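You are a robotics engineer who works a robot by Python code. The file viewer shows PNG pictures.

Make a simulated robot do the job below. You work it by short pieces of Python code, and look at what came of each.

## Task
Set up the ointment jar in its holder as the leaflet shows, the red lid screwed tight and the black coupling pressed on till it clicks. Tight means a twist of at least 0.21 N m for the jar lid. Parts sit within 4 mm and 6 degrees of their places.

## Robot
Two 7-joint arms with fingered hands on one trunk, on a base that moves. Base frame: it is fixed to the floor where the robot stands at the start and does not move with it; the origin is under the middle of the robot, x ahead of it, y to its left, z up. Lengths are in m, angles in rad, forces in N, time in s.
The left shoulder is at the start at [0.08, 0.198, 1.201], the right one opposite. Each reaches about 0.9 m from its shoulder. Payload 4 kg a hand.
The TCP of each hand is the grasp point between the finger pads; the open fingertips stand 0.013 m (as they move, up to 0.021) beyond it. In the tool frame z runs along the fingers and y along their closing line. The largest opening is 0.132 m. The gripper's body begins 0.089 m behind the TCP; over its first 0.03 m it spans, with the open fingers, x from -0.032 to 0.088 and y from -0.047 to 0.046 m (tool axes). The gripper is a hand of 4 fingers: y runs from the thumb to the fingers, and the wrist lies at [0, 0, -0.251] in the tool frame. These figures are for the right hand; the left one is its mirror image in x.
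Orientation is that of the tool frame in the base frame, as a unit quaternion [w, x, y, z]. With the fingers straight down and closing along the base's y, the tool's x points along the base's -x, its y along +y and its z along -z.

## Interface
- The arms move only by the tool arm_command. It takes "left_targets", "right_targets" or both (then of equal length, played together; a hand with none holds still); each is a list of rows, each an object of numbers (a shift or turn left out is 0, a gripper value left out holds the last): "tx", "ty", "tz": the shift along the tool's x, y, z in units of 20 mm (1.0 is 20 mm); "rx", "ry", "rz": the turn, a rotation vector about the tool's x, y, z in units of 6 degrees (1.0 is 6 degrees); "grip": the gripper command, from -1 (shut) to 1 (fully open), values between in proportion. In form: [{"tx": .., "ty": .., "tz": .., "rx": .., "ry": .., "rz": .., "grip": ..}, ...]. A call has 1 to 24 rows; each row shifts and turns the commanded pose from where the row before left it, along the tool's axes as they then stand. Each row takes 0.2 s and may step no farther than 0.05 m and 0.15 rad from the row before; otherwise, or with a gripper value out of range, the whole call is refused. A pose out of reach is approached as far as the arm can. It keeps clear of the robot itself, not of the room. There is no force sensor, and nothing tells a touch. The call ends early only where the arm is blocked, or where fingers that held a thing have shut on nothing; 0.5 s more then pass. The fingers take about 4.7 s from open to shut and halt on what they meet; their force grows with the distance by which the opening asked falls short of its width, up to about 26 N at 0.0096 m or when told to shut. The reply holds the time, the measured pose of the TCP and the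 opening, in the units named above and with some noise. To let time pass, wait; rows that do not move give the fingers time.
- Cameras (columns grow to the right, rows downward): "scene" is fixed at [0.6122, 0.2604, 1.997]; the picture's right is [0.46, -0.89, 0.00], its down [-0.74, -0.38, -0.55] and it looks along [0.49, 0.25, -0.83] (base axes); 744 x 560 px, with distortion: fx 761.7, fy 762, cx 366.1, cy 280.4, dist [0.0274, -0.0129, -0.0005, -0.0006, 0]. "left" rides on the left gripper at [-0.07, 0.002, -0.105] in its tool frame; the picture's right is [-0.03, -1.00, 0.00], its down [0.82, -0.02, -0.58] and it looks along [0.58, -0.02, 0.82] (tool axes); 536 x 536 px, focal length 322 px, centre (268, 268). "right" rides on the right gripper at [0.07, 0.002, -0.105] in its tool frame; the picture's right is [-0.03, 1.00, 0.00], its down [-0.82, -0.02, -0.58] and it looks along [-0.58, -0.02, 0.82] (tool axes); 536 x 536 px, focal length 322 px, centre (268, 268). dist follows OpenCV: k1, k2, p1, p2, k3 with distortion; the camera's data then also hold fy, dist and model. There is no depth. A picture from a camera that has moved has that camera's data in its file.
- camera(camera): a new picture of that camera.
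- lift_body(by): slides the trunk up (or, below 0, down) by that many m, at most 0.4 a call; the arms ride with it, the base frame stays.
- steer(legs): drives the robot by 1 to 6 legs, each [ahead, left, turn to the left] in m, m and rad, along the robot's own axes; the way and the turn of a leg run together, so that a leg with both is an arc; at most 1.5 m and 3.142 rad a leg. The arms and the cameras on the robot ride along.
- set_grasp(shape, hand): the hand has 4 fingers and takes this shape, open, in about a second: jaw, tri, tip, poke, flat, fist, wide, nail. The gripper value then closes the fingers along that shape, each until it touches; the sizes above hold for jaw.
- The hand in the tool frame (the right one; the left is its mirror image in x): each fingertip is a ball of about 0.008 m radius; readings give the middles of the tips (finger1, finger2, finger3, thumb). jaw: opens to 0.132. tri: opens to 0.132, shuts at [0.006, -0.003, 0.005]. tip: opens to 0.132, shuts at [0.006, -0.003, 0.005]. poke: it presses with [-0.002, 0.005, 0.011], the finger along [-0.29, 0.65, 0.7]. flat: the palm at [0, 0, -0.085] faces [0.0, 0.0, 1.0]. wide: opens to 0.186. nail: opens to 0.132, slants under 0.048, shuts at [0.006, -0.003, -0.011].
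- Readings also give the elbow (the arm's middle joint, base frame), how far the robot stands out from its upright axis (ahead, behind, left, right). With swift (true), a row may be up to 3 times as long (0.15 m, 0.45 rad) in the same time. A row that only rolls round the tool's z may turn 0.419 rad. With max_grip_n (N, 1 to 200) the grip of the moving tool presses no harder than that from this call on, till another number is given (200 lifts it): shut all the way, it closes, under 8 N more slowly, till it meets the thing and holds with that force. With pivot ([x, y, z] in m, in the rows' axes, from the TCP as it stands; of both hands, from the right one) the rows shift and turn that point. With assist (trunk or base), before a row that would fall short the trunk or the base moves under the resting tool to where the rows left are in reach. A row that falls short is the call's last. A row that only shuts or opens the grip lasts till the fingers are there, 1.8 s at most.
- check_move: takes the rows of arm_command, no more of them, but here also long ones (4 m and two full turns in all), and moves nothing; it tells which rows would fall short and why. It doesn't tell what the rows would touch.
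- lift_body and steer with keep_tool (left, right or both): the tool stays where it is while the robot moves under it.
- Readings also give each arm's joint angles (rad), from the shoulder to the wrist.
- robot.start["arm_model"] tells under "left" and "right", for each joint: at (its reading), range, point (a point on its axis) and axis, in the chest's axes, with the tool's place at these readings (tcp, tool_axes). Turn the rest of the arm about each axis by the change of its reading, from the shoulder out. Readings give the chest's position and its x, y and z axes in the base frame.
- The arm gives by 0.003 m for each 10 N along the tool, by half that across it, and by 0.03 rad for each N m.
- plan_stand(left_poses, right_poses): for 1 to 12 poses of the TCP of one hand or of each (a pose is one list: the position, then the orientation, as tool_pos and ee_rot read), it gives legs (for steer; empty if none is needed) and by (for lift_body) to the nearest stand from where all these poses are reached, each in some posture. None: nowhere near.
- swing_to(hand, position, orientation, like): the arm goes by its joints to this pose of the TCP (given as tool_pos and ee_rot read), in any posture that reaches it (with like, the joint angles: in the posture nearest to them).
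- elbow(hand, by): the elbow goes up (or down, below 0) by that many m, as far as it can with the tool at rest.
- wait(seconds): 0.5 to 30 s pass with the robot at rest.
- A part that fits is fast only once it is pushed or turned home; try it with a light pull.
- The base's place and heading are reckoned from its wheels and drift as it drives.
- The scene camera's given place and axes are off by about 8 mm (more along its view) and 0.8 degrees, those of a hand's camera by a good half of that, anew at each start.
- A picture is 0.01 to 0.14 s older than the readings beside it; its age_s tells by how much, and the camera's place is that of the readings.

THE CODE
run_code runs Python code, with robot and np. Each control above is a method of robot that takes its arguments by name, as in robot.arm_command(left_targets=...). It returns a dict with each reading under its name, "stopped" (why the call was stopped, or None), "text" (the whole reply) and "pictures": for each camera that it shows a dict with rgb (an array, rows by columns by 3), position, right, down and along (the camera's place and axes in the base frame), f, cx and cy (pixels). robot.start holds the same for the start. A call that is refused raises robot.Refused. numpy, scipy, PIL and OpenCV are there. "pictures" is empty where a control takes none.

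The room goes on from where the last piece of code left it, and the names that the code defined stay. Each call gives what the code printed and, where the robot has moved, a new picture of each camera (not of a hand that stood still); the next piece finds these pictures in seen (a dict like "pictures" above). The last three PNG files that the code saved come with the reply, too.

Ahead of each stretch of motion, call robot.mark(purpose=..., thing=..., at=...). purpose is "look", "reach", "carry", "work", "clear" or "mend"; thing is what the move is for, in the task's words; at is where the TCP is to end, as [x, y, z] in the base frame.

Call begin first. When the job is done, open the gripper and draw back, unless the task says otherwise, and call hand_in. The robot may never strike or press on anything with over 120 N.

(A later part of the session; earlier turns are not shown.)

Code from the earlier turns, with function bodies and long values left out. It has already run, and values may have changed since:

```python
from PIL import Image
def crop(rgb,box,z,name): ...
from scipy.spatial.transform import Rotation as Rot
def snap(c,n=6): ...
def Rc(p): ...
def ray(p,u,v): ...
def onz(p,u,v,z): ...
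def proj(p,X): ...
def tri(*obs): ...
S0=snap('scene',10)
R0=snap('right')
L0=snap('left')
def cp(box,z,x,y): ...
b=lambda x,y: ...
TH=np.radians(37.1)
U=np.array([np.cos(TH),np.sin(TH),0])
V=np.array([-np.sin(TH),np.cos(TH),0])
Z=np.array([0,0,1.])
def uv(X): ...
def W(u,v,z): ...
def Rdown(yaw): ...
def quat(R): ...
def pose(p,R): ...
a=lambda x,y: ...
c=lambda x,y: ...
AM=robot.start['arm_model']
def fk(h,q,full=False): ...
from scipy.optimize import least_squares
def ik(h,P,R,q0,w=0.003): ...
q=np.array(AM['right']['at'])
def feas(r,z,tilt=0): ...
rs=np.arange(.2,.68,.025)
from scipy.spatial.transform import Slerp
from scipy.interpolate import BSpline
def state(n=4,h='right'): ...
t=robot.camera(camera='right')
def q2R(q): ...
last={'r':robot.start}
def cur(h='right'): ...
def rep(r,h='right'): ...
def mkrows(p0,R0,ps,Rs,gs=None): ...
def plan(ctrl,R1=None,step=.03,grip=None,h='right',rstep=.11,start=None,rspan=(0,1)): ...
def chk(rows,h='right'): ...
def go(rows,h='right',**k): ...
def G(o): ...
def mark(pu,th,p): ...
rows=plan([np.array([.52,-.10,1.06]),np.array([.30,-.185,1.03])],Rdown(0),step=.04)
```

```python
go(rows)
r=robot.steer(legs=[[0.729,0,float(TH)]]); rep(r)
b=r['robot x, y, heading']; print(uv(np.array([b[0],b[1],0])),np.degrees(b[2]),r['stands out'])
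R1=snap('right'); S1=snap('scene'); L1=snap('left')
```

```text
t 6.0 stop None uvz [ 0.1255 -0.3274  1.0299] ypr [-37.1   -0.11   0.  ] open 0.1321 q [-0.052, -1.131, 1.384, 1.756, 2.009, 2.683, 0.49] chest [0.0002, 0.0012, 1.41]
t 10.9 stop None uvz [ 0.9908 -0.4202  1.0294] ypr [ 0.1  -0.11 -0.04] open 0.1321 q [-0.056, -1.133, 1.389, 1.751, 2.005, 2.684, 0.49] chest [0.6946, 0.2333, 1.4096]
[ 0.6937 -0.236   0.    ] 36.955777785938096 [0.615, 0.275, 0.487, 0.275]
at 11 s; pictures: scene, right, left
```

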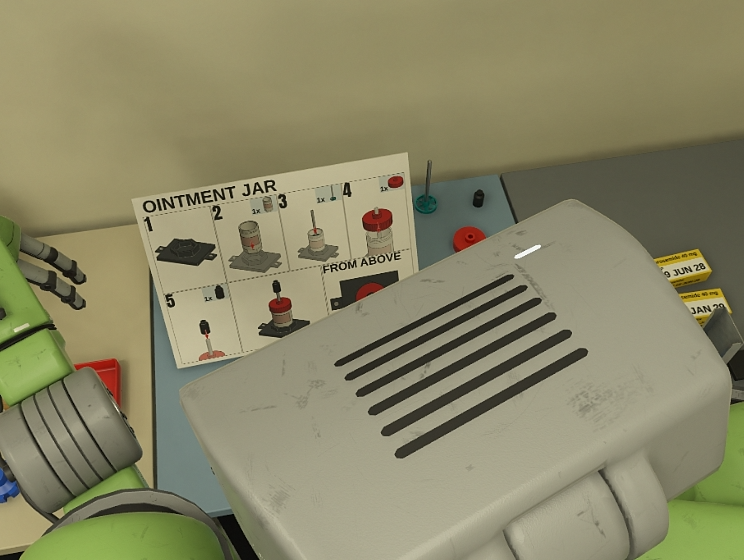

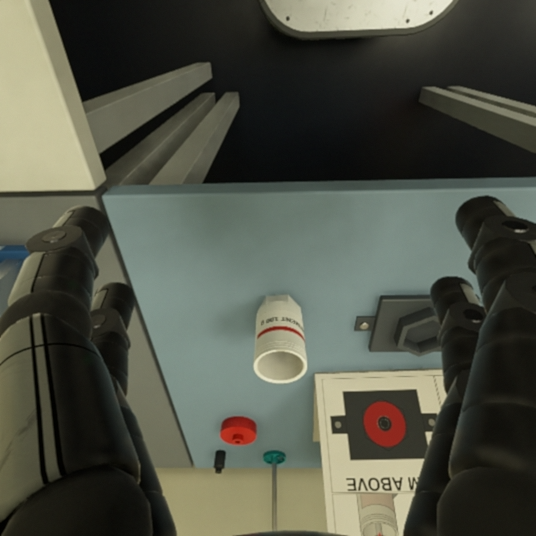

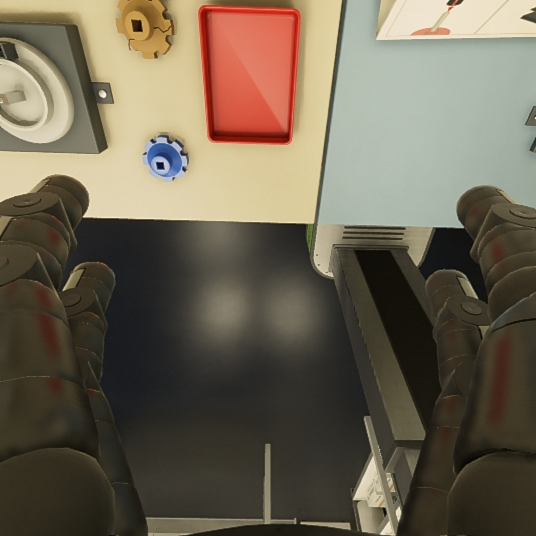

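```python
print('legs',[uv(onz(R1,x,y,0)) for x,y in((238,92),(239,104),(422,87),(419,101))])
for z in(.85,.86):
  for n,(u,v,h) in dict(c1=(103,194,0),e=(536,186,0),back=(194,467,0),back2=(320,469,0),jar=(279,308,0),blade=(274,456,.003),lid=(238,426,0),coup=(220,454,0),lf2=(314,374,0),screw=(365,326,.006)).items(): print(n,uv(onz(R1,u,v,z+h)))
print(uv(onz(S0,403,373.5,.856)),uv(onz(S0,322,386.6,.856)))
crop(R1['rgb'],(180,280,460,536),4.5,'a.png')
```

```text
legs [array([ 1.0526, -0.5162,  0.    ]), array([ 1.0863, -0.5157,  0.    ]), array([1.053 , 0.0534, 0.    ]), array([1.0918, 0.0536, 0.    ])]
c1 [ 1.0359 -0.5758  0.85  ]
e [ 1.0379 -0.1748  0.85  ]
back [ 1.5936 -0.5787  0.85  ]
back2 [ 1.6076 -0.3341  0.85  ]
jar [ 1.1832 -0.412   0.85  ]
blade [ 1.5458 -0.423   0.853 ]
lid [ 1.4463 -0.4817  0.85  ]
coup [ 1.5425 -0.5225  0.85  ]
lf2 [ 1.3103 -0.3629  0.85  ]
screw [ 1.2097 -0.3073  0.856 ]
c1 [ 1.0319 -0.5703  0.86  ]
e [ 1.0338 -0.1833  0.86  ]
back [ 1.5701 -0.573   0.86  ]
back2 [ 1.5836 -0.337   0.86  ]
jar [ 1.1741 -0.4122  0.86  ]
blade [ 1.5238 -0.4229  0.863 ]
lid [ 1.428  -0.4794  0.86  ]
coup [ 1.5208 -0.5188  0.86  ]
lf2 [ 1.2967 -0.3649  0.86  ]
screw [ 1.1995 -0.3113  0.866 ]
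[ 1.1988 -0.3218  0.856 ] [ 1.1986 -0.1858  0.856 ]
at 11 s; pictures: a.png
```

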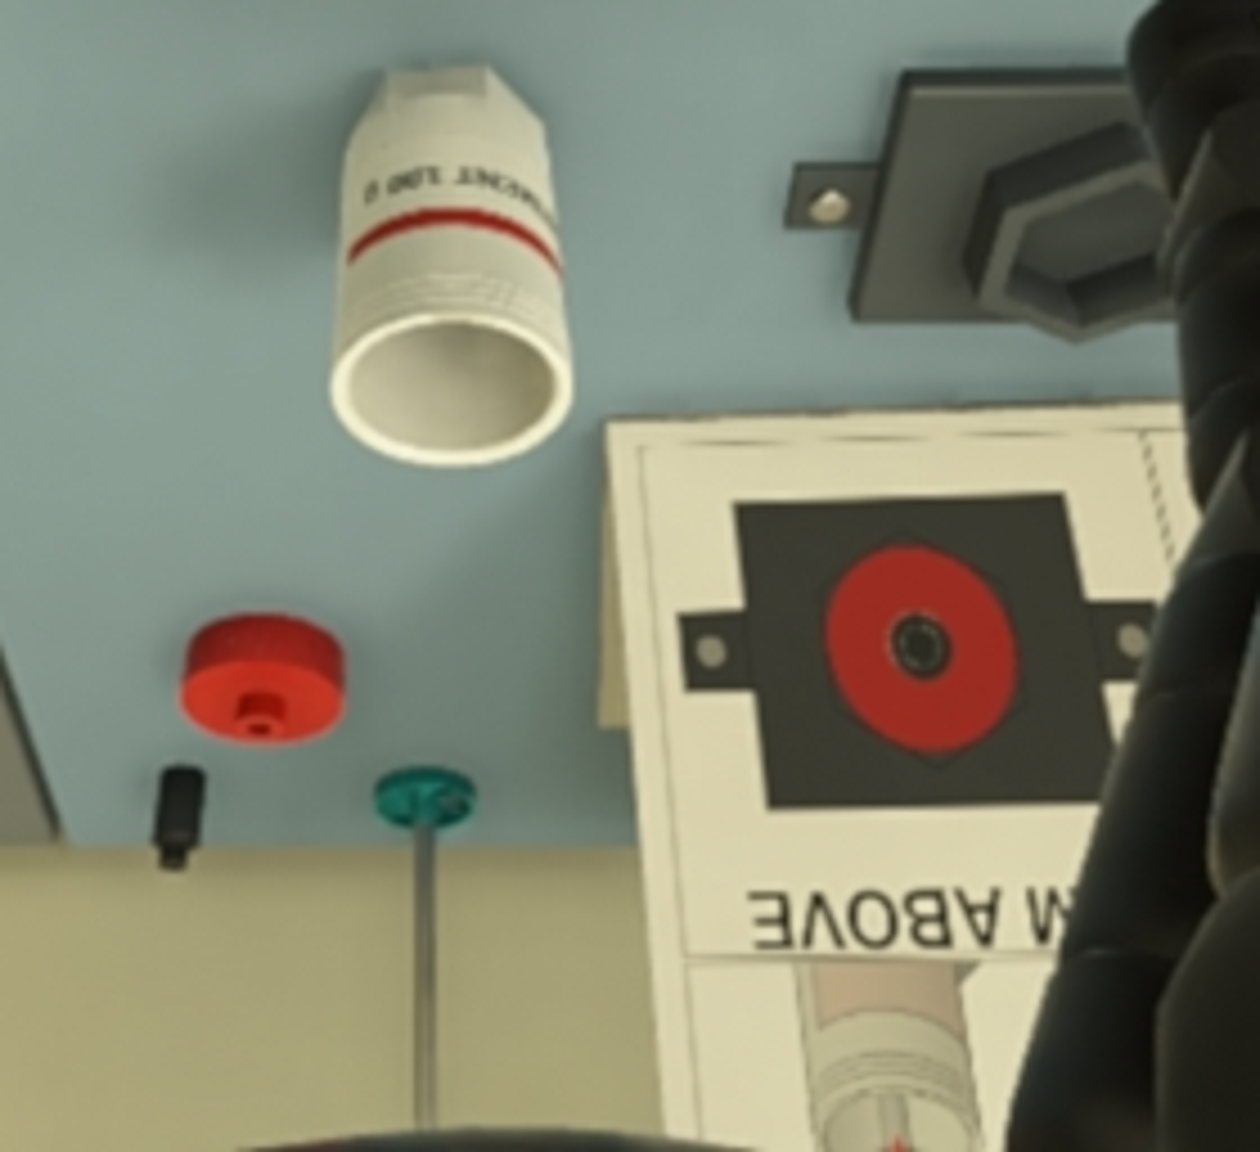

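```python
r=robot.steer(legs=[[0.192,0.003,0]]); rep(r)
b=r['robot x, y, heading']; print(uv(np.array([b[0],b[1],0])),np.degrees(b[2]),r['stands out'])
R2=snap('right',10); S2=snap('scene'); L2=snap('left')
crop(R2['rgb'],(200,70,536,280),4,'a.png')
crop(R2['rgb'],(170,310,370,536),5,'b.png')
ps=[robot.camera(camera='right')['pictures']['right'] for i in range(8)]
for p in ps: print(p['position'],p['along'],p['right'])
p,R=cur(); print(R.T@(R2['position']-p),R.T@Rc(R2))
```

```text
t 13.2 stop None uvz [ 1.1885 -0.4141  1.0303] ypr [ 0.1   0.25 -0.04] open 0.1321 q [-0.054, -1.133, 1.391, 1.749, 2.004, 2.686, 0.489] chest [0.8496, 0.3561, 1.4107]
[ 0.8865 -0.2294  0.    ] 37.299552463016596 [0.619, 0.275, 0.487, 0.275]
[1.1408 0.3446 1.1337] [ 0.4671  0.334  -0.8187] [-0.5841  0.8116 -0.0022]
[1.1408 0.3446 1.1337] [ 0.4671  0.334  -0.8187] [-0.5841  0.8116 -0.0022]
[1.1408 0.3446 1.1337] [ 0.4671  0.334  -0.8187] [-0.5841  0.8116 -0.0022]
[1.1408 0.3446 1.1337] [ 0.4671  0.334  -0.8187] [-0.5841  0.8116 -0.0022]
[1.1408 0.3446 1.1337] [ 0.4671  0.334  -0.8187] [-0.5841  0.8116 -0.0022]
[1.1408 0.3446 1.1337] [ 0.4671  0.334  -0.8187] [-0.5841  0.8116 -0.0022]
[1.1408 0.3446 1.1337] [ 0.4671  0.334  -0.8187] [-0.5841  0.8116 -0.0022]
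[1.1408 0.3446 1.1337] [ 0.4671  0.334  -0.8187] [-0.5841  0.8116 -0.0022]
[ 0.0712  0.0009 -0.1031] [[-0.0254 -0.8159 -0.5776]
 [ 0.9997 -0.0199 -0.0158]
 [ 0.0014 -0.5778  0.8162]]
at 13 s; pictures: scene, right, left, a.png, b.png
```

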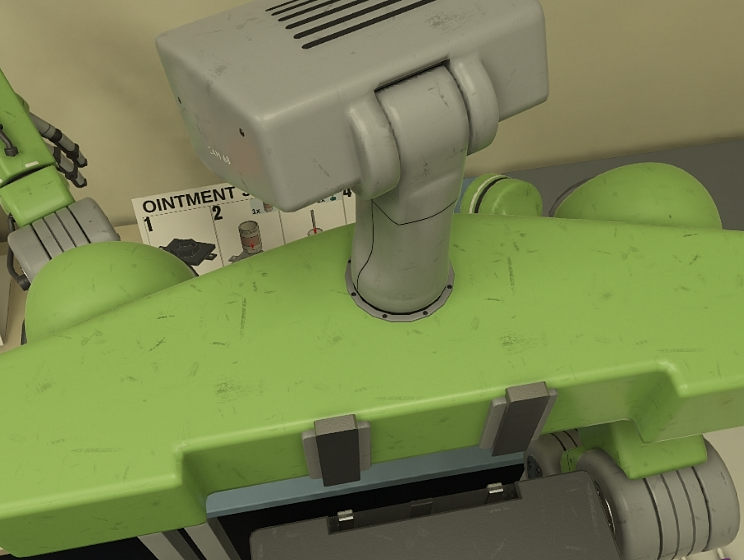

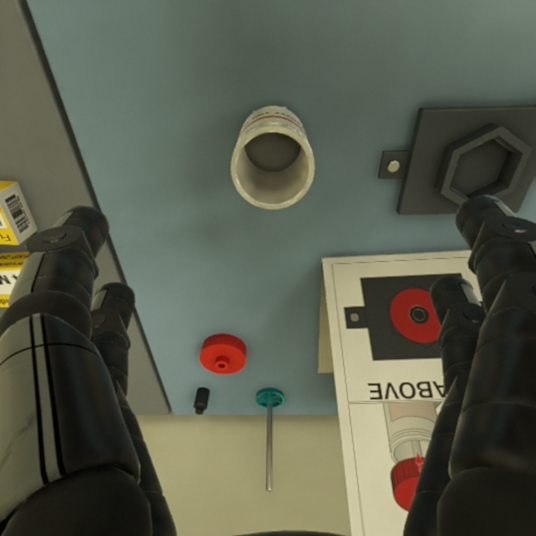

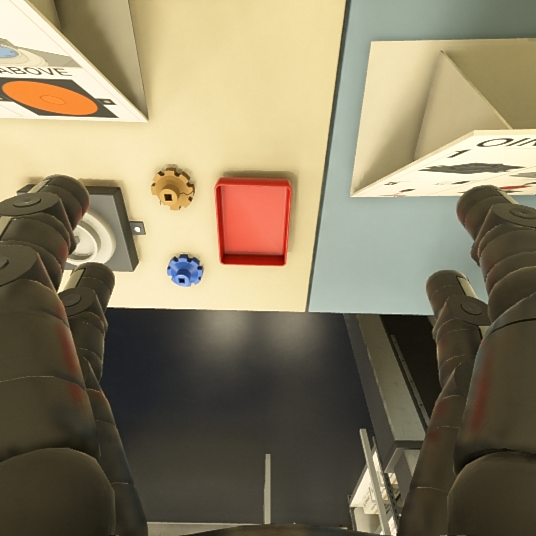

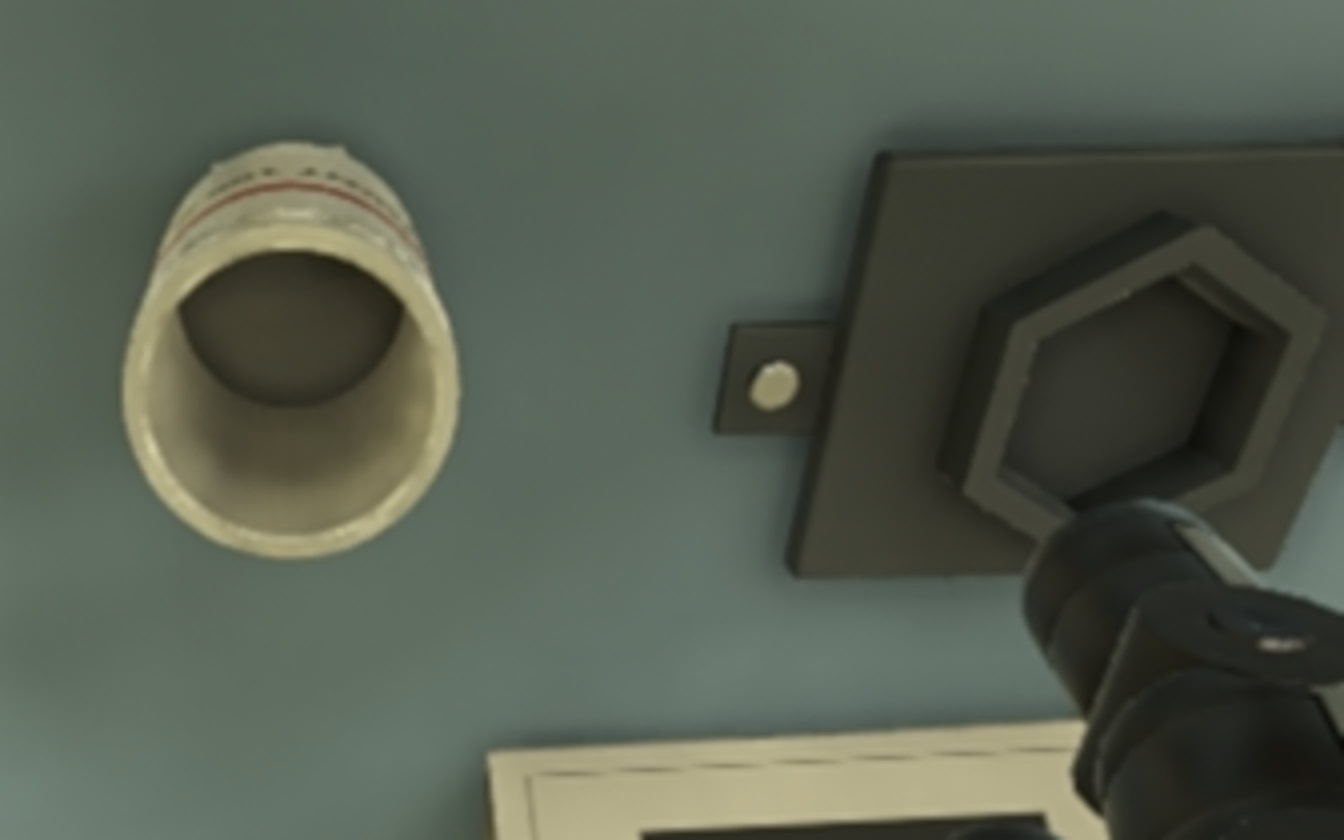

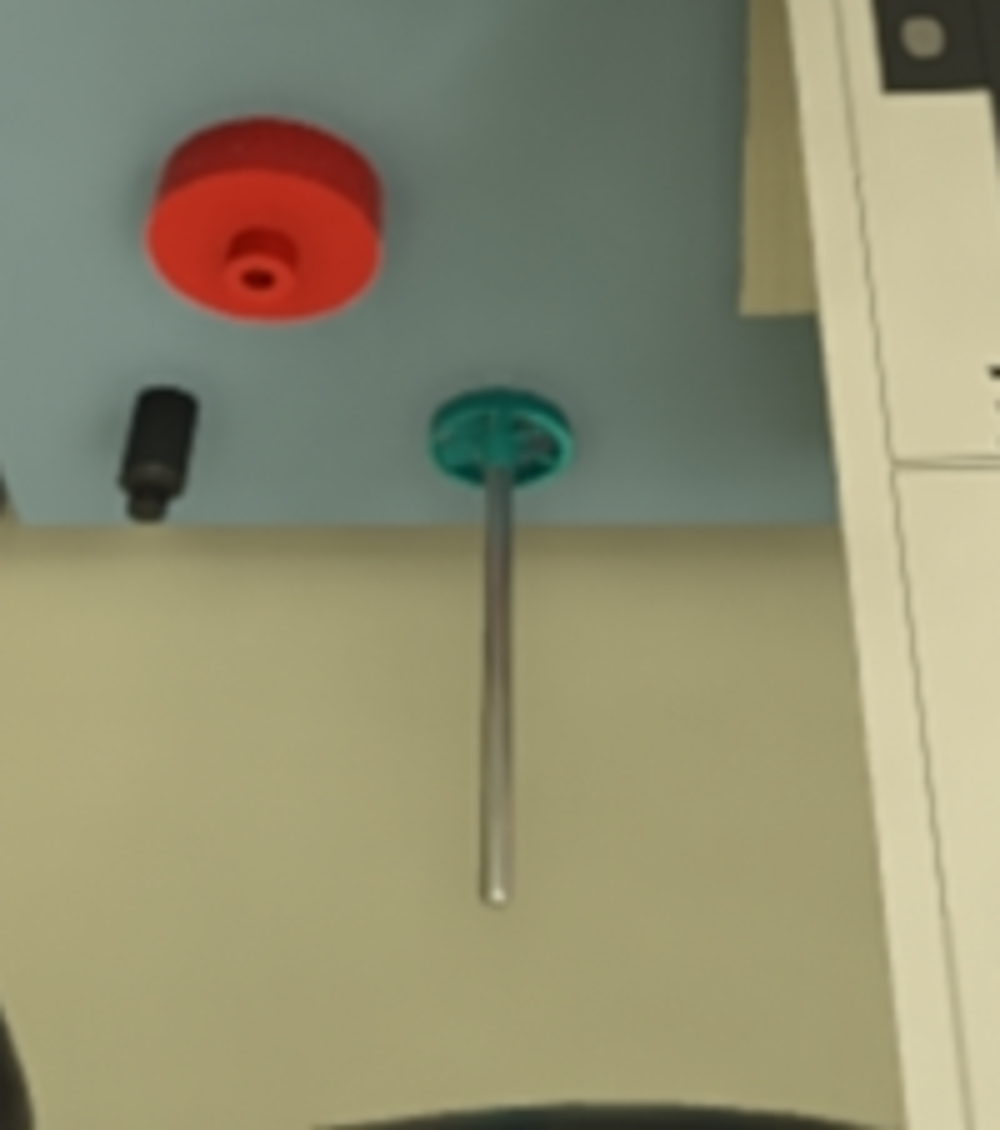

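```python
for p in(R0,R1,R2): p['cx']=p['cy']=267.5
a1=lambda x,y:(R1,)+cp((180,280),4.5,x,y); a2=lambda x,y:(R2,)+cp((200,70),4,x,y); b2=lambda x,y:(R2,)+cp((170,310),5,x,y)
sb=lambda x,y:(S0,)+cp((300,320),6,x,y); sc=lambda x,y:(S0,)+cp((395,145),8,x,y)
for n,o in dict(screw=(a1(829,208),a2(776,388),sb(621,321)),tab1=(a1(785,229),a2(716,435),sb(648,284)),plate=(a1(858,321),a2(799,577),sb(548,186)),plate0=(a1(903,71),a2(878,150),sb(608,488)),leaf=(a1(607,423),a2(488,753),sb(743,0)),hex=(a1(976,303),a2(964,491),sb(479,257)),hex2=(a1(1004,209),a2(1016,323),sb(502,369)),
  hole=(a1(259,729),b2(258,279),sc(604,732)),coup=(a1(173,862),b2(146,511),sc(680,373)),jar=(a1(452,390),a2(291,394),sb(1041,210)),jv=(a1(488,66),a2(342,146),sb(995,434)),jv2=(a1(387,71),a2(213,163),sb(1081,411))).items():
    X,e=tri(*o[:2]); X2,e2=tri(*o); print(n,uv(X),e,uv(X2),e2)
print([uv(onz(*o,.85)) for o in(a1(488,66),a1(387,71),a2(342,146),a2(213,163),sb(995,434),sb(1081,411),sb(921,372))])
print([uv(onz(*o,.86)) for o in(a2(799,577),a2(890,154),a2(1340,146),a2(1272,568))])
```

```text
screw [ 1.2075 -0.3088  0.8587] [0.0005, 0.0005] [ 1.1964 -0.3162  0.8723] [0.003, 0.0066, 0.0056]
tab1 [ 1.2188 -0.3185  0.8553] [0.0003, 0.0003] [ 1.2067 -0.3258  0.8701] [0.0035, 0.0065, 0.0054]
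plate [ 1.2511 -0.295   0.8605] [0.0001, 0.0001] [ 1.2366 -0.3041  0.8769] [0.0043, 0.0059, 0.0043]
plate0 [ 1.1623 -0.2966  0.8555] [0.0, 0.0] [ 1.1536 -0.3035  0.8661] [0.0023, 0.0072, 0.0075]
leaf [ 1.3006 -0.3629  0.8571] [0.0002, 0.0002] [ 1.2841 -0.3688  0.8747] [0.0052, 0.0047, 0.0052]
hex [ 1.2235 -0.2728  0.8783] [0.0003, 0.0003] [ 1.2128 -0.2809  0.89  ] [0.0027, 0.0056, 0.0043]
hex2 [ 1.1898 -0.2721  0.8772] [0.0005, 0.0005] [ 1.1804 -0.2804  0.8885] [0.0025, 0.0063, 0.0054]
hole [ 1.4447 -0.4797  0.8768] [0.0005, 0.0005] [ 1.4342 -0.483   0.885 ] [0.0049, 0.0059, 0.0104]
coup [ 1.5413 -0.521   0.8799] [0.0004, 0.0004] [ 1.5354 -0.5257  0.8842] [0.0055, 0.0065, 0.012]
jar [ 1.1817 -0.4126  0.9356] [0.0003, 0.0003] [ 1.173  -0.4163  0.9447] [0.0038, 0.0067, 0.0081]
jv [ 1.1593 -0.4012  0.854 ] [0.0, 0.0] [ 1.1508 -0.4058  0.8652] [0.004, 0.008, 0.0101]
jv2 [ 1.1621 -0.4268  0.852 ] [0.0001, 0.0001] [ 1.1546 -0.4307  0.8614] [0.0042, 0.0075, 0.0104]
[array([ 1.1628, -0.4009,  0.85  ]), array([ 1.1638, -0.4269,  0.85  ]), array([ 1.1599, -0.401 ,  0.85  ]), array([ 1.1624, -0.4268,  0.85  ]), array([ 1.151 , -0.4171,  0.85  ]), array([ 1.1537, -0.4421,  0.85  ]), array([ 1.1728, -0.4015,  0.85  ])]
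[array([ 1.2514, -0.2947,  0.86  ]), array([ 1.1623, -0.2959,  0.86  ]), array([ 1.1629, -0.2101,  0.86  ]), array([ 1.2516, -0.186 ,  0.86  ])]
at 13 s; pictures: none, as the robot has not moved
```

```python
def Rh(yaw=0,tilt=0): return Rot.from_euler('z',TH+np.radians(yaw)).as_matrix()@Rot.from_euler('y',-tilt,degrees=True).as_matrix()@np.diag([-1.,1,-1])
views={}
def look(n,c='right',k=8):
    p=snap(c,k); p['cx']=p['cy']=267.5; p['tcp'],p['R']=cur(c); p['tips']=np.array(last['r'][c+'_fingertips']); p['q']=last['r'][c+'_joint angles']; views[n]=p
    print(n,'cam in tool',p['R'].T@(p['position']-p['tcp']),p['R'].T@p['along']); return p
R2=look('R2')
tg=W(1.182,-.4126,.918); mark('reach','ointment jar',tg)
go(plan([tg],Rh(0),step=.016,grip=G(.075)))
R3=look('R3'); print(R3['tips'])
crop(R3['rgb'],(100,60,440,400),3.5,'a.png')
```

```text
R2 cam in tool [ 0.0712  0.0009 -0.1031] [-0.5776 -0.0158  0.8162]
t 16.0 stop None uvz [ 1.1806 -0.4147  0.9181] ypr [ 0.1  -0.18 -0.18] open 0.0753 q [-0.061, -0.857, 0.834, 1.838, 2.313, 2.278, 0.805] chest [0.848, 0.3541, 1.4093]
R3 cam in tool [ 0.0694  0.0015 -0.1044] [-0.5759 -0.014   0.8175]
[[ 0.0178  0.045   0.0051]
 [-0.0178  0.046   0.0054]
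 [-0.0182 -0.0463  0.0048]
 [ 0.0179 -0.0462  0.0052]]
at 16 s; pictures: scene, right, a.png
```

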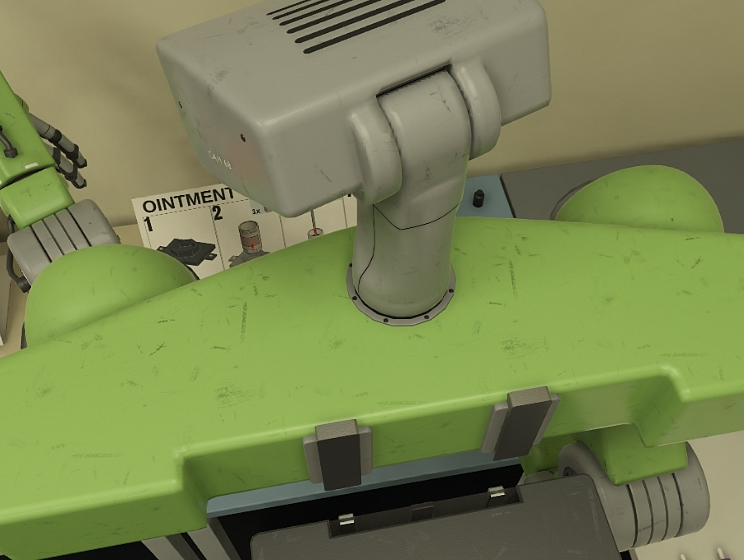

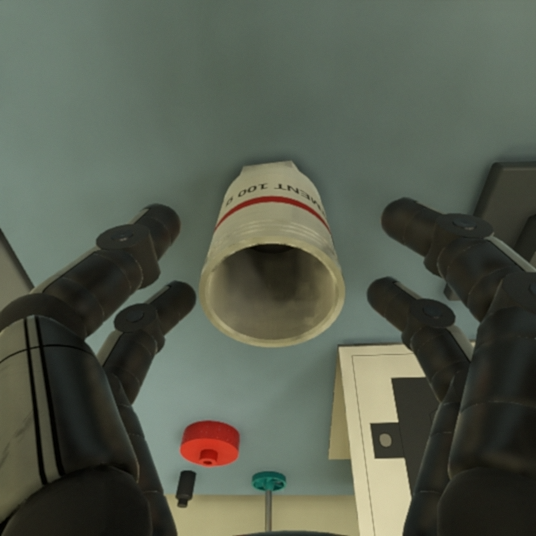

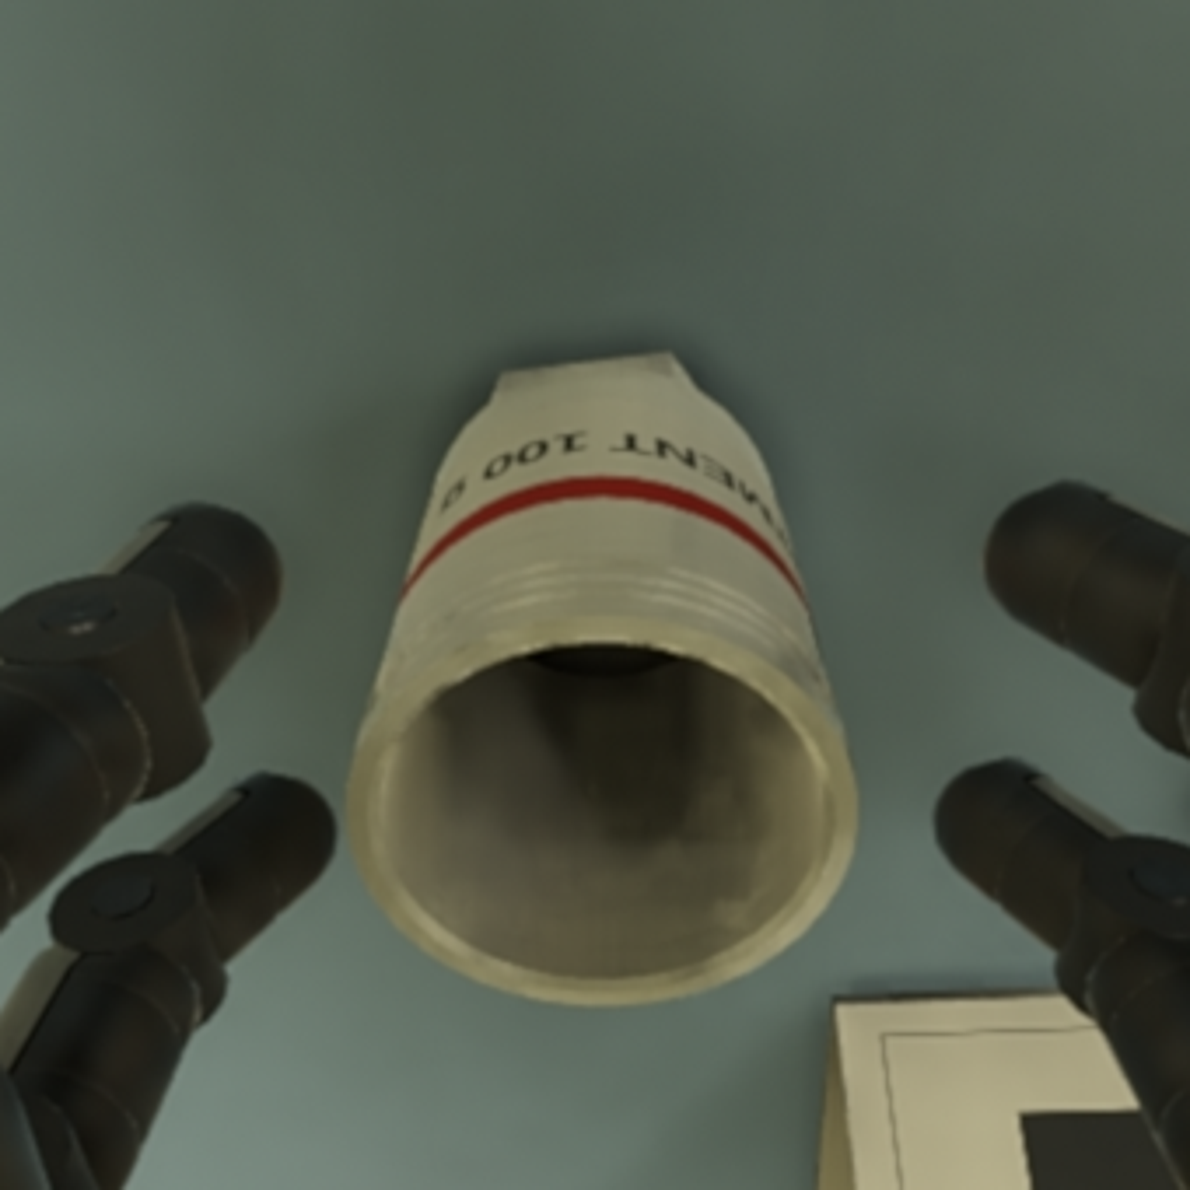

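```python
from scipy.ndimage import map_coordinates, gaussian_filter
from PIL import ImageDraw
def circ(c,r,n=72,R=None,a0=0,a1=360):
    a=np.radians(np.linspace(a0,a1,n)); e1,e2=(U,V) if R is None else (R[:,0],R[:,1])
    return c+r*(np.outer(np.cos(a),e1)+np.outer(np.sin(a),e2))
def over(p,curves,box,z,name,gain=1,pts=None):
    im=Image.fromarray(np.clip(255*(p['rgb']/255.)**(1/gain),0,255).astype(np.uint8)).crop(box); im=im.resize((int(im.width*z),int(im.height*z)),Image.BICUBIC); d=ImageDraw.Draw(im)
    for C in curves:
        for x,y in (proj(p,C)+.5-box[:2])*z: d.ellipse([x-1,y-1,x+1,y+1],fill=(0,255,0))
    if pts is not None:
        for x,y in (np.array(pts)+.5-box[:2])*z: d.ellipse([x-1,y-1,x+1,y+1],fill=(255,0,255))
    im.save(name)
def ball(p,c,r):
    d=c-p['position'];d/=np.linalg.norm(d);e1=np.cross(d,Z);e1/=np.linalg.norm(e1);return circ(c,r,40,np.array([e1,np.cross(d,e1)]).T)
def edges(p,px,w=3,sig=.6):
    im=gaussian_filter(p['rgb'].astype(float),(sig,sig,0)); t=np.gradient(px,axis=0); t/=np.linalg.norm(t,axis=1)[:,None]; n=np.c_[t[:,1],-t[:,0]]
    s=np.arange(-w-.5,w+.51,.1); out=[];st=[]
    for P,N,T in zip(px,n,t):
        v=np.mean([[map_coordinates(im[...,c],[P[1]+k*T[1]+s*N[1],P[0]+k*T[0]+s*N[0]],order=1) for c in range(3)] for k in(-1,0,1)],0)
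        g=np.linalg.norm(v[:,10:]-v[:,:-10],axis=0); ss=s[5:-5]; i=g.argmax(); m=(abs(ss-ss[i])<1.5)*np.maximum(g-.6*g[i],0)
        out.append(P+N*(m@ss)/max(m.sum(),1e-9)); st.append(g[i])
    return np.array(out),np.array(st)
a3=lambda x,y:(R3,)+cp((100,60),3.5,x,y)
o3=[cp((100,60),3.5,*x) for x in((347,810),(858,810),(603,1006),(400,925),(800,930),(500,988),(700,991))]
i3=[cp((100,60),3.5,*x) for x in((600,645),(500,663),(700,661),(440,697),(770,702),(603,980))]
o2=[cp((200,70),4,*x) for x in((123,390),(460,385),(291,559),(170,507),(410,509))]
i2=[cp((200,70),4,*x) for x in((291,250),(200,282),(380,280),(240,259),(340,257))]
def f(x):
    c=W(*x[:3]);return [np.linalg.norm(onz(p,*q,x[2])-c)-r for p,l,r in((R3,o3,x[3]),(R3,i3,x[4]),(R2,o2,x[3]),(R2,i2,x[4])) for q in l]
s=least_squares(f,[1.18,-.412,.935,.026,.023]);print(s.x,np.abs(s.fun).max()); jx=s.x
for n,o in dict(leaf=(a2(488,753),a3(833,1000)),jv=(a2(342,146),a3(671,351)),jv2=(a2(213,163),a3(501,373))).items():
    X,e=tri(*o);print(n,uv(X),e)
over(R3,[ball(R3,R3['position']+R3['R']@(t-[.07,.002,-.105]),.008) for t in R3['tips']]+[circ(W(*jx[:3]),jx[3]),circ(W(*jx[:3]),jx[4])],(90,140,470,380),3.5,'a.png',1.6)
```

```text
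[ 1.1819 -0.4129  0.9392  0.0251  0.0215] 0.00120048645129274
leaf [ 1.3004 -0.3639  0.8578] [0.001, 0.001]
jv [ 1.157  -0.4026  0.8704] [0.0008, 0.0008]
jv2 [ 1.1588 -0.4259  0.8729] [0.0002, 0.0002]
at 16 s; pictures: a.png
```

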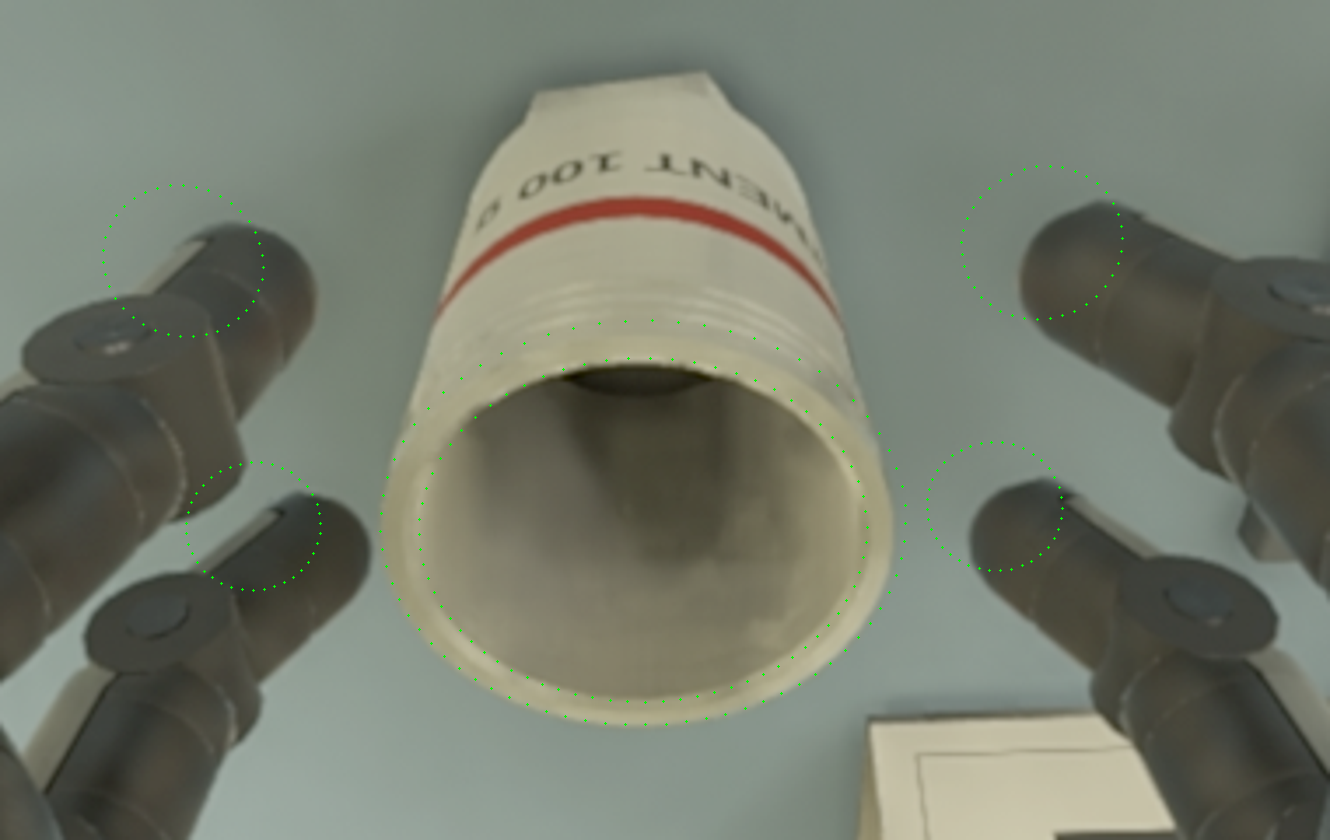

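```python
def rel(d,yaw=0,n=1,grip=None,h='right'):
    p,R=cur(h); d=W(*d)
    return mkrows(p,R,[p+d*(i+1)/n for i in range(n)],[Rot.from_euler('z',yaw*(i+1)/n,degrees=True).as_matrix()@R for i in range(n)],[grip]*n)
mark('reach','ointment jar',W(1.179,-.4187,.918))
go(rel((-.002,-.0042,0),grip=G(.06))+[dict(grip=-1)],max_grip_n=14)
R4=look('R4'); print(R4['tips'])
over(R4,[],(100,100,440,400),3.5,'a.png',1.4)
```

```text
t 18.2 stop None uvz [ 1.178  -0.4175  0.9176] ypr [ 0.1  -0.18 -0.18] open 0.0322 q [-0.044, -0.864, 0.833, 1.843, 2.316, 2.272, 0.791] chest [0.8479, 0.354, 1.4093]
R4 cam in tool [ 0.0699  0.0004 -0.1043] [-0.5777 -0.0136  0.8161]
[[ 0.0182  0.0245  0.0056]
 [-0.0179  0.0273  0.0055]
 [-0.0184 -0.0254  0.0051]
 [ 0.0192 -0.0212  0.0042]]
at 18 s; pictures: scene, right, a.png
```

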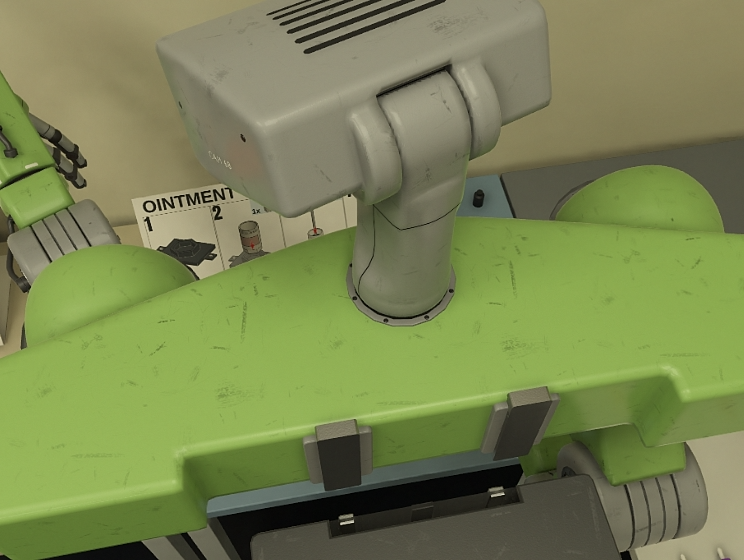

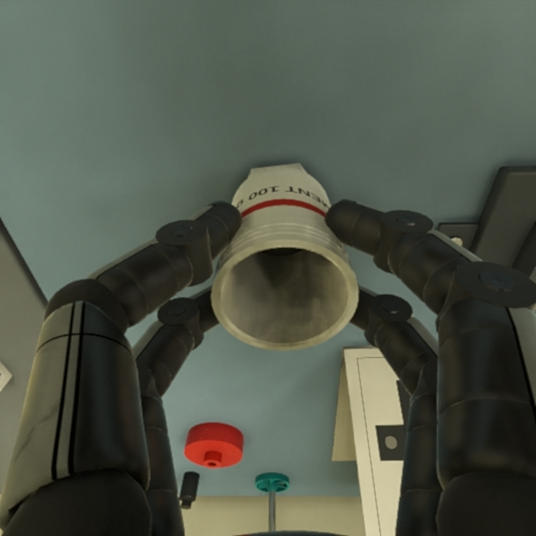

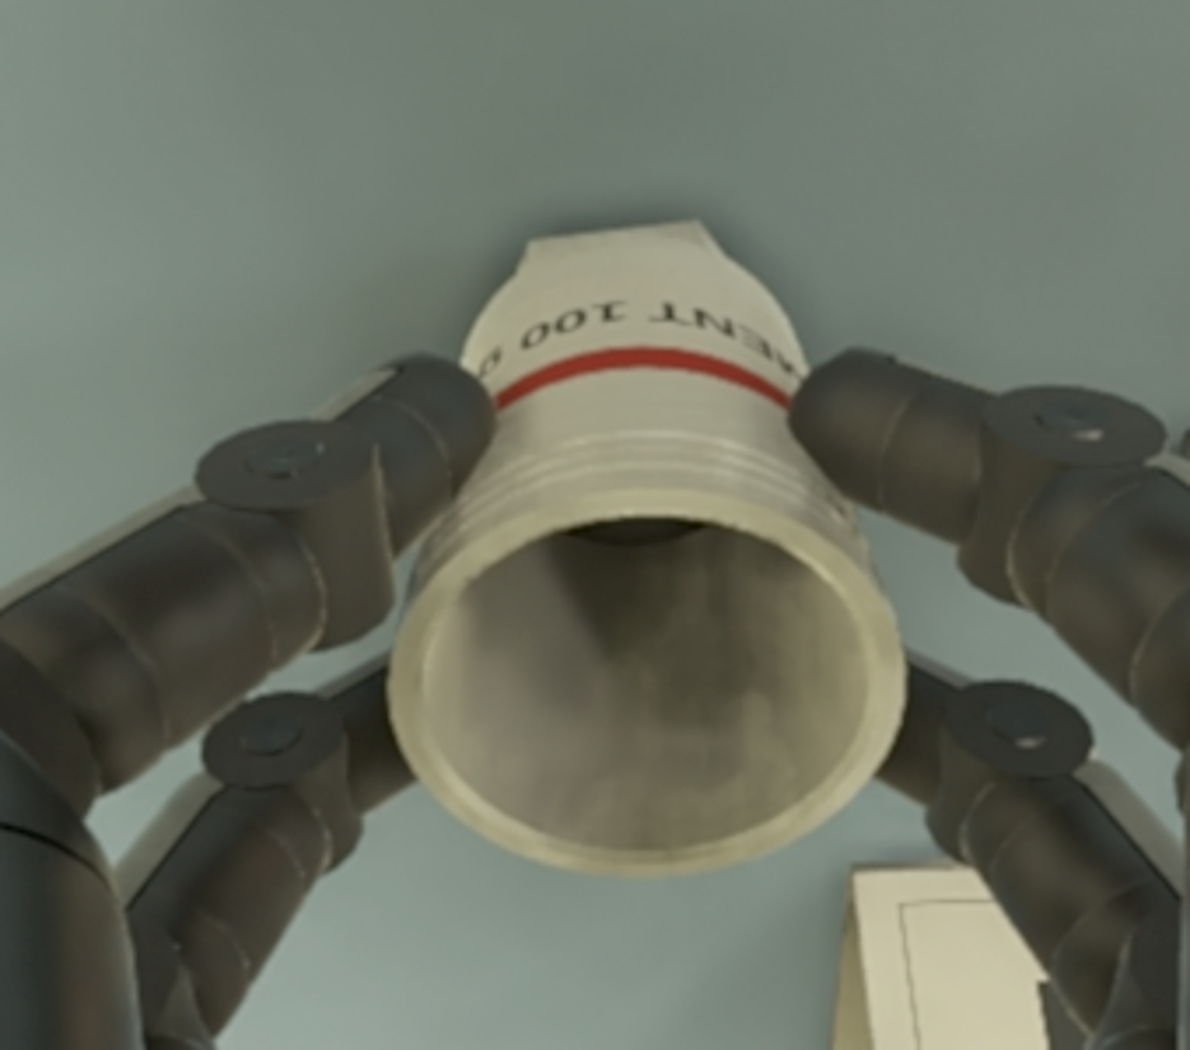

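```python
Rt=Rh(24); tg=W(1.205,-.245,.956)-Rt@np.array([-.002,.0013,0]); mark('carry','ointment jar',tg-Z*.03)
p,_=cur()
rows=plan([p+Z*.06,tg+Z*.03,tg],Rt,step=.022,rspan=(.15,.95)); chk(rows)
go(rows)
R5=look('R5'); print(R5['tips'])
over(R5,[],(130,60,430,360),4,'a.png',1.6)
```

```text
every row is in reach
right fingertips at the last pose, as now bent (base frame): [[1.079, 0.524, 0.952], [1.094, 0.557, 0.952], [1.14, 0.532, 0.952], [1.119, 0.501, 0.952]]
t 21.0 stop stopped in row 11 (right hand): the held thing left the tool; the commanded pose is now the measured one uvz [ 1.2017 -0.2658  0.9776] ypr [21.31  0.06 -0.1 ] open 0.001 q [-0.602, -0.707, 1.093, 1.595, 2.066, 2.615, 0.73] chest [0.8479, 0.3542, 1.4093]
R5 cam in tool [ 0.0705  0.0009 -0.1041] [-0.5778 -0.0138  0.816 ]
[[ 0.0178  0.0094  0.0044]
 [-0.0178  0.0101  0.006 ]
 [-0.0177 -0.0087  0.006 ]
 [ 0.0191 -0.008   0.0053]]
at 22 s; pictures: scene, right, a.png
```

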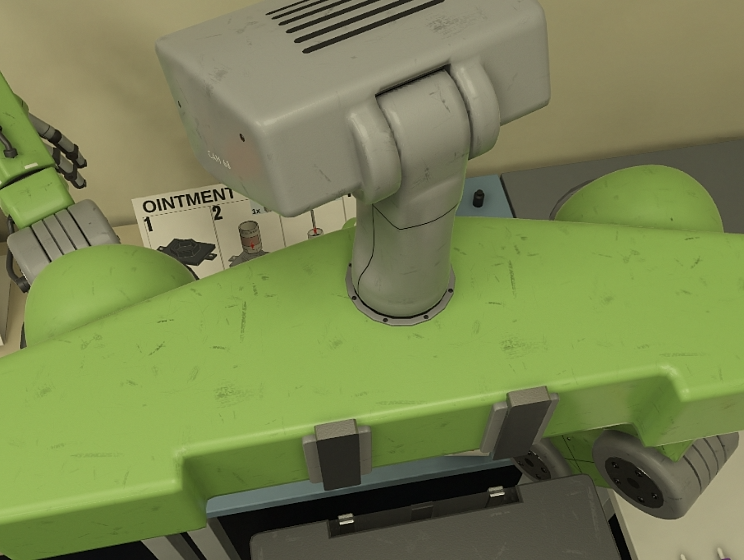

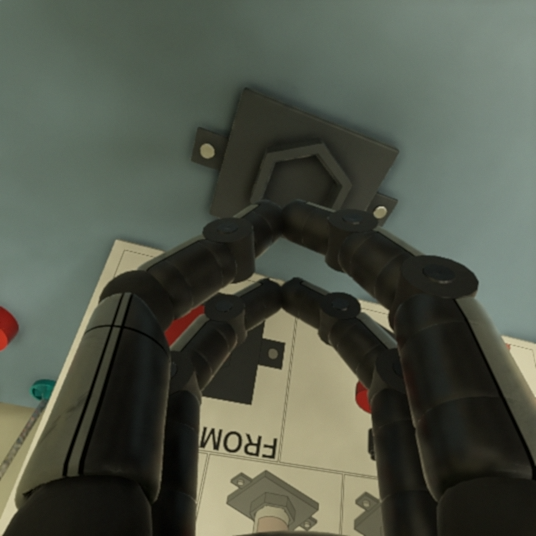

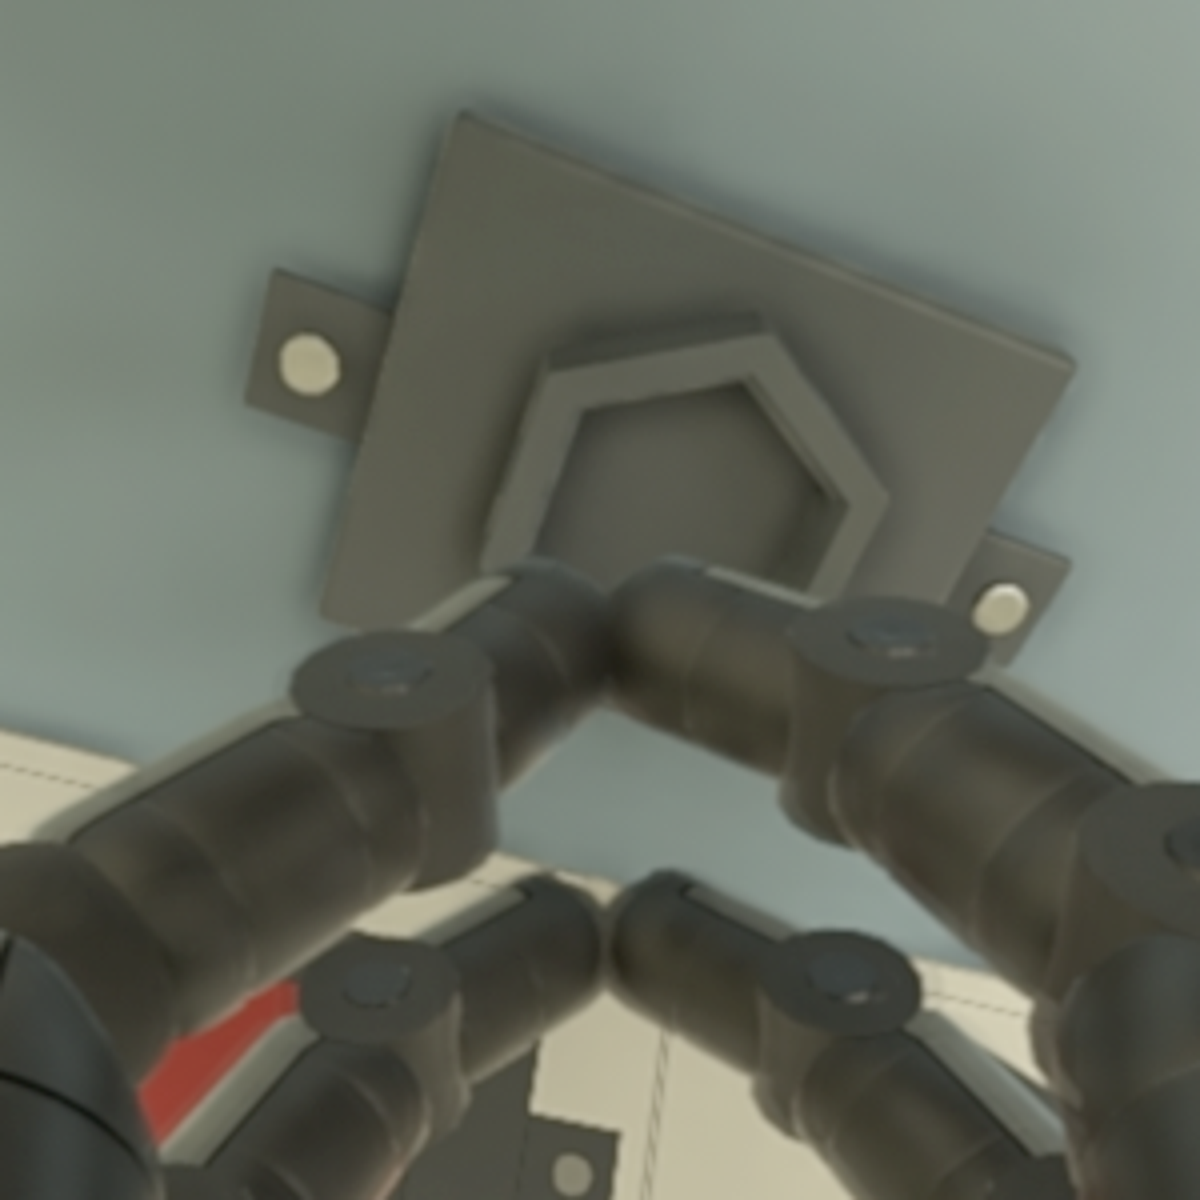

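```python
print(last['r']['text'])
p=snap('right'); over(p,[circ(W(1.182,-.413,.853),.025),circ(W(1.182,-.413,.938),.025)],(0,0,536,536),2,'a.png',1.3)
print(proj(p,W(1.182,-.39,.853)))
p=snap('left'); over(p,[],(0,0,536,536),1.5,'b.png')
```

```text
t: 21.0
left_tool_pos: [1.0175, 0.9888, 1.2147]
left_ee_rot: [0.0, -0.319, 0.948, 0.0]
left_opening: 0.1319
left_shape: jaw
left_fingertips: [[-0.0181, 0.0739, 0.0046], [0.0186, 0.0745, 0.0044], [0.018, -0.0735, 0.005], [-0.0178, -0.0738, 0.0056]]
left_joint angles: [0.436, 0.382, 1.644, 0.019, 1.232, -2.794, 2.367]
left_elbow: [0.881, 0.7314, 1.3609]
right_tool_pos: [1.1188, 0.5129, 0.9776]
right_ee_rot: [0.0, -0.488, 0.873, -0.001]
right_opening: 0.001
right_shape: jaw
right_fingertips: [[0.0178, 0.0094, 0.0044], [-0.0178, 0.0101, 0.006], [-0.0177, -0.0087, 0.006], [0.0191, -0.008, 0.0053]]
right_joint angles: [-0.602, -0.707, 1.093, 1.595, 2.066, 2.615, 0.73]
right_elbow: [1.0283, 0.2337, 1.14]
right joints allow a turn about the tool's z of: [2.443, -4.014]
trunk travel left (down, up): [-0.819, 0.021]
robot x, y, heading: [0.8453, 0.3517, 0.651]
stands out: [0.617, 0.275, 0.487, 0.34]
chest position: [0.8479, 0.3542, 1.4093]
chest axes: [[0.7961, 0.6052, -0.0016], [-0.6052, 0.7961, -0.0007], [0.0008, 0.0015, 1.0]]
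stopped in row 11 (right hand): the held thing left the tool; the commanded pose is now the measured one
[[84.5883 60.9055]]
at 23 s; pictures: a.png, b.png
```

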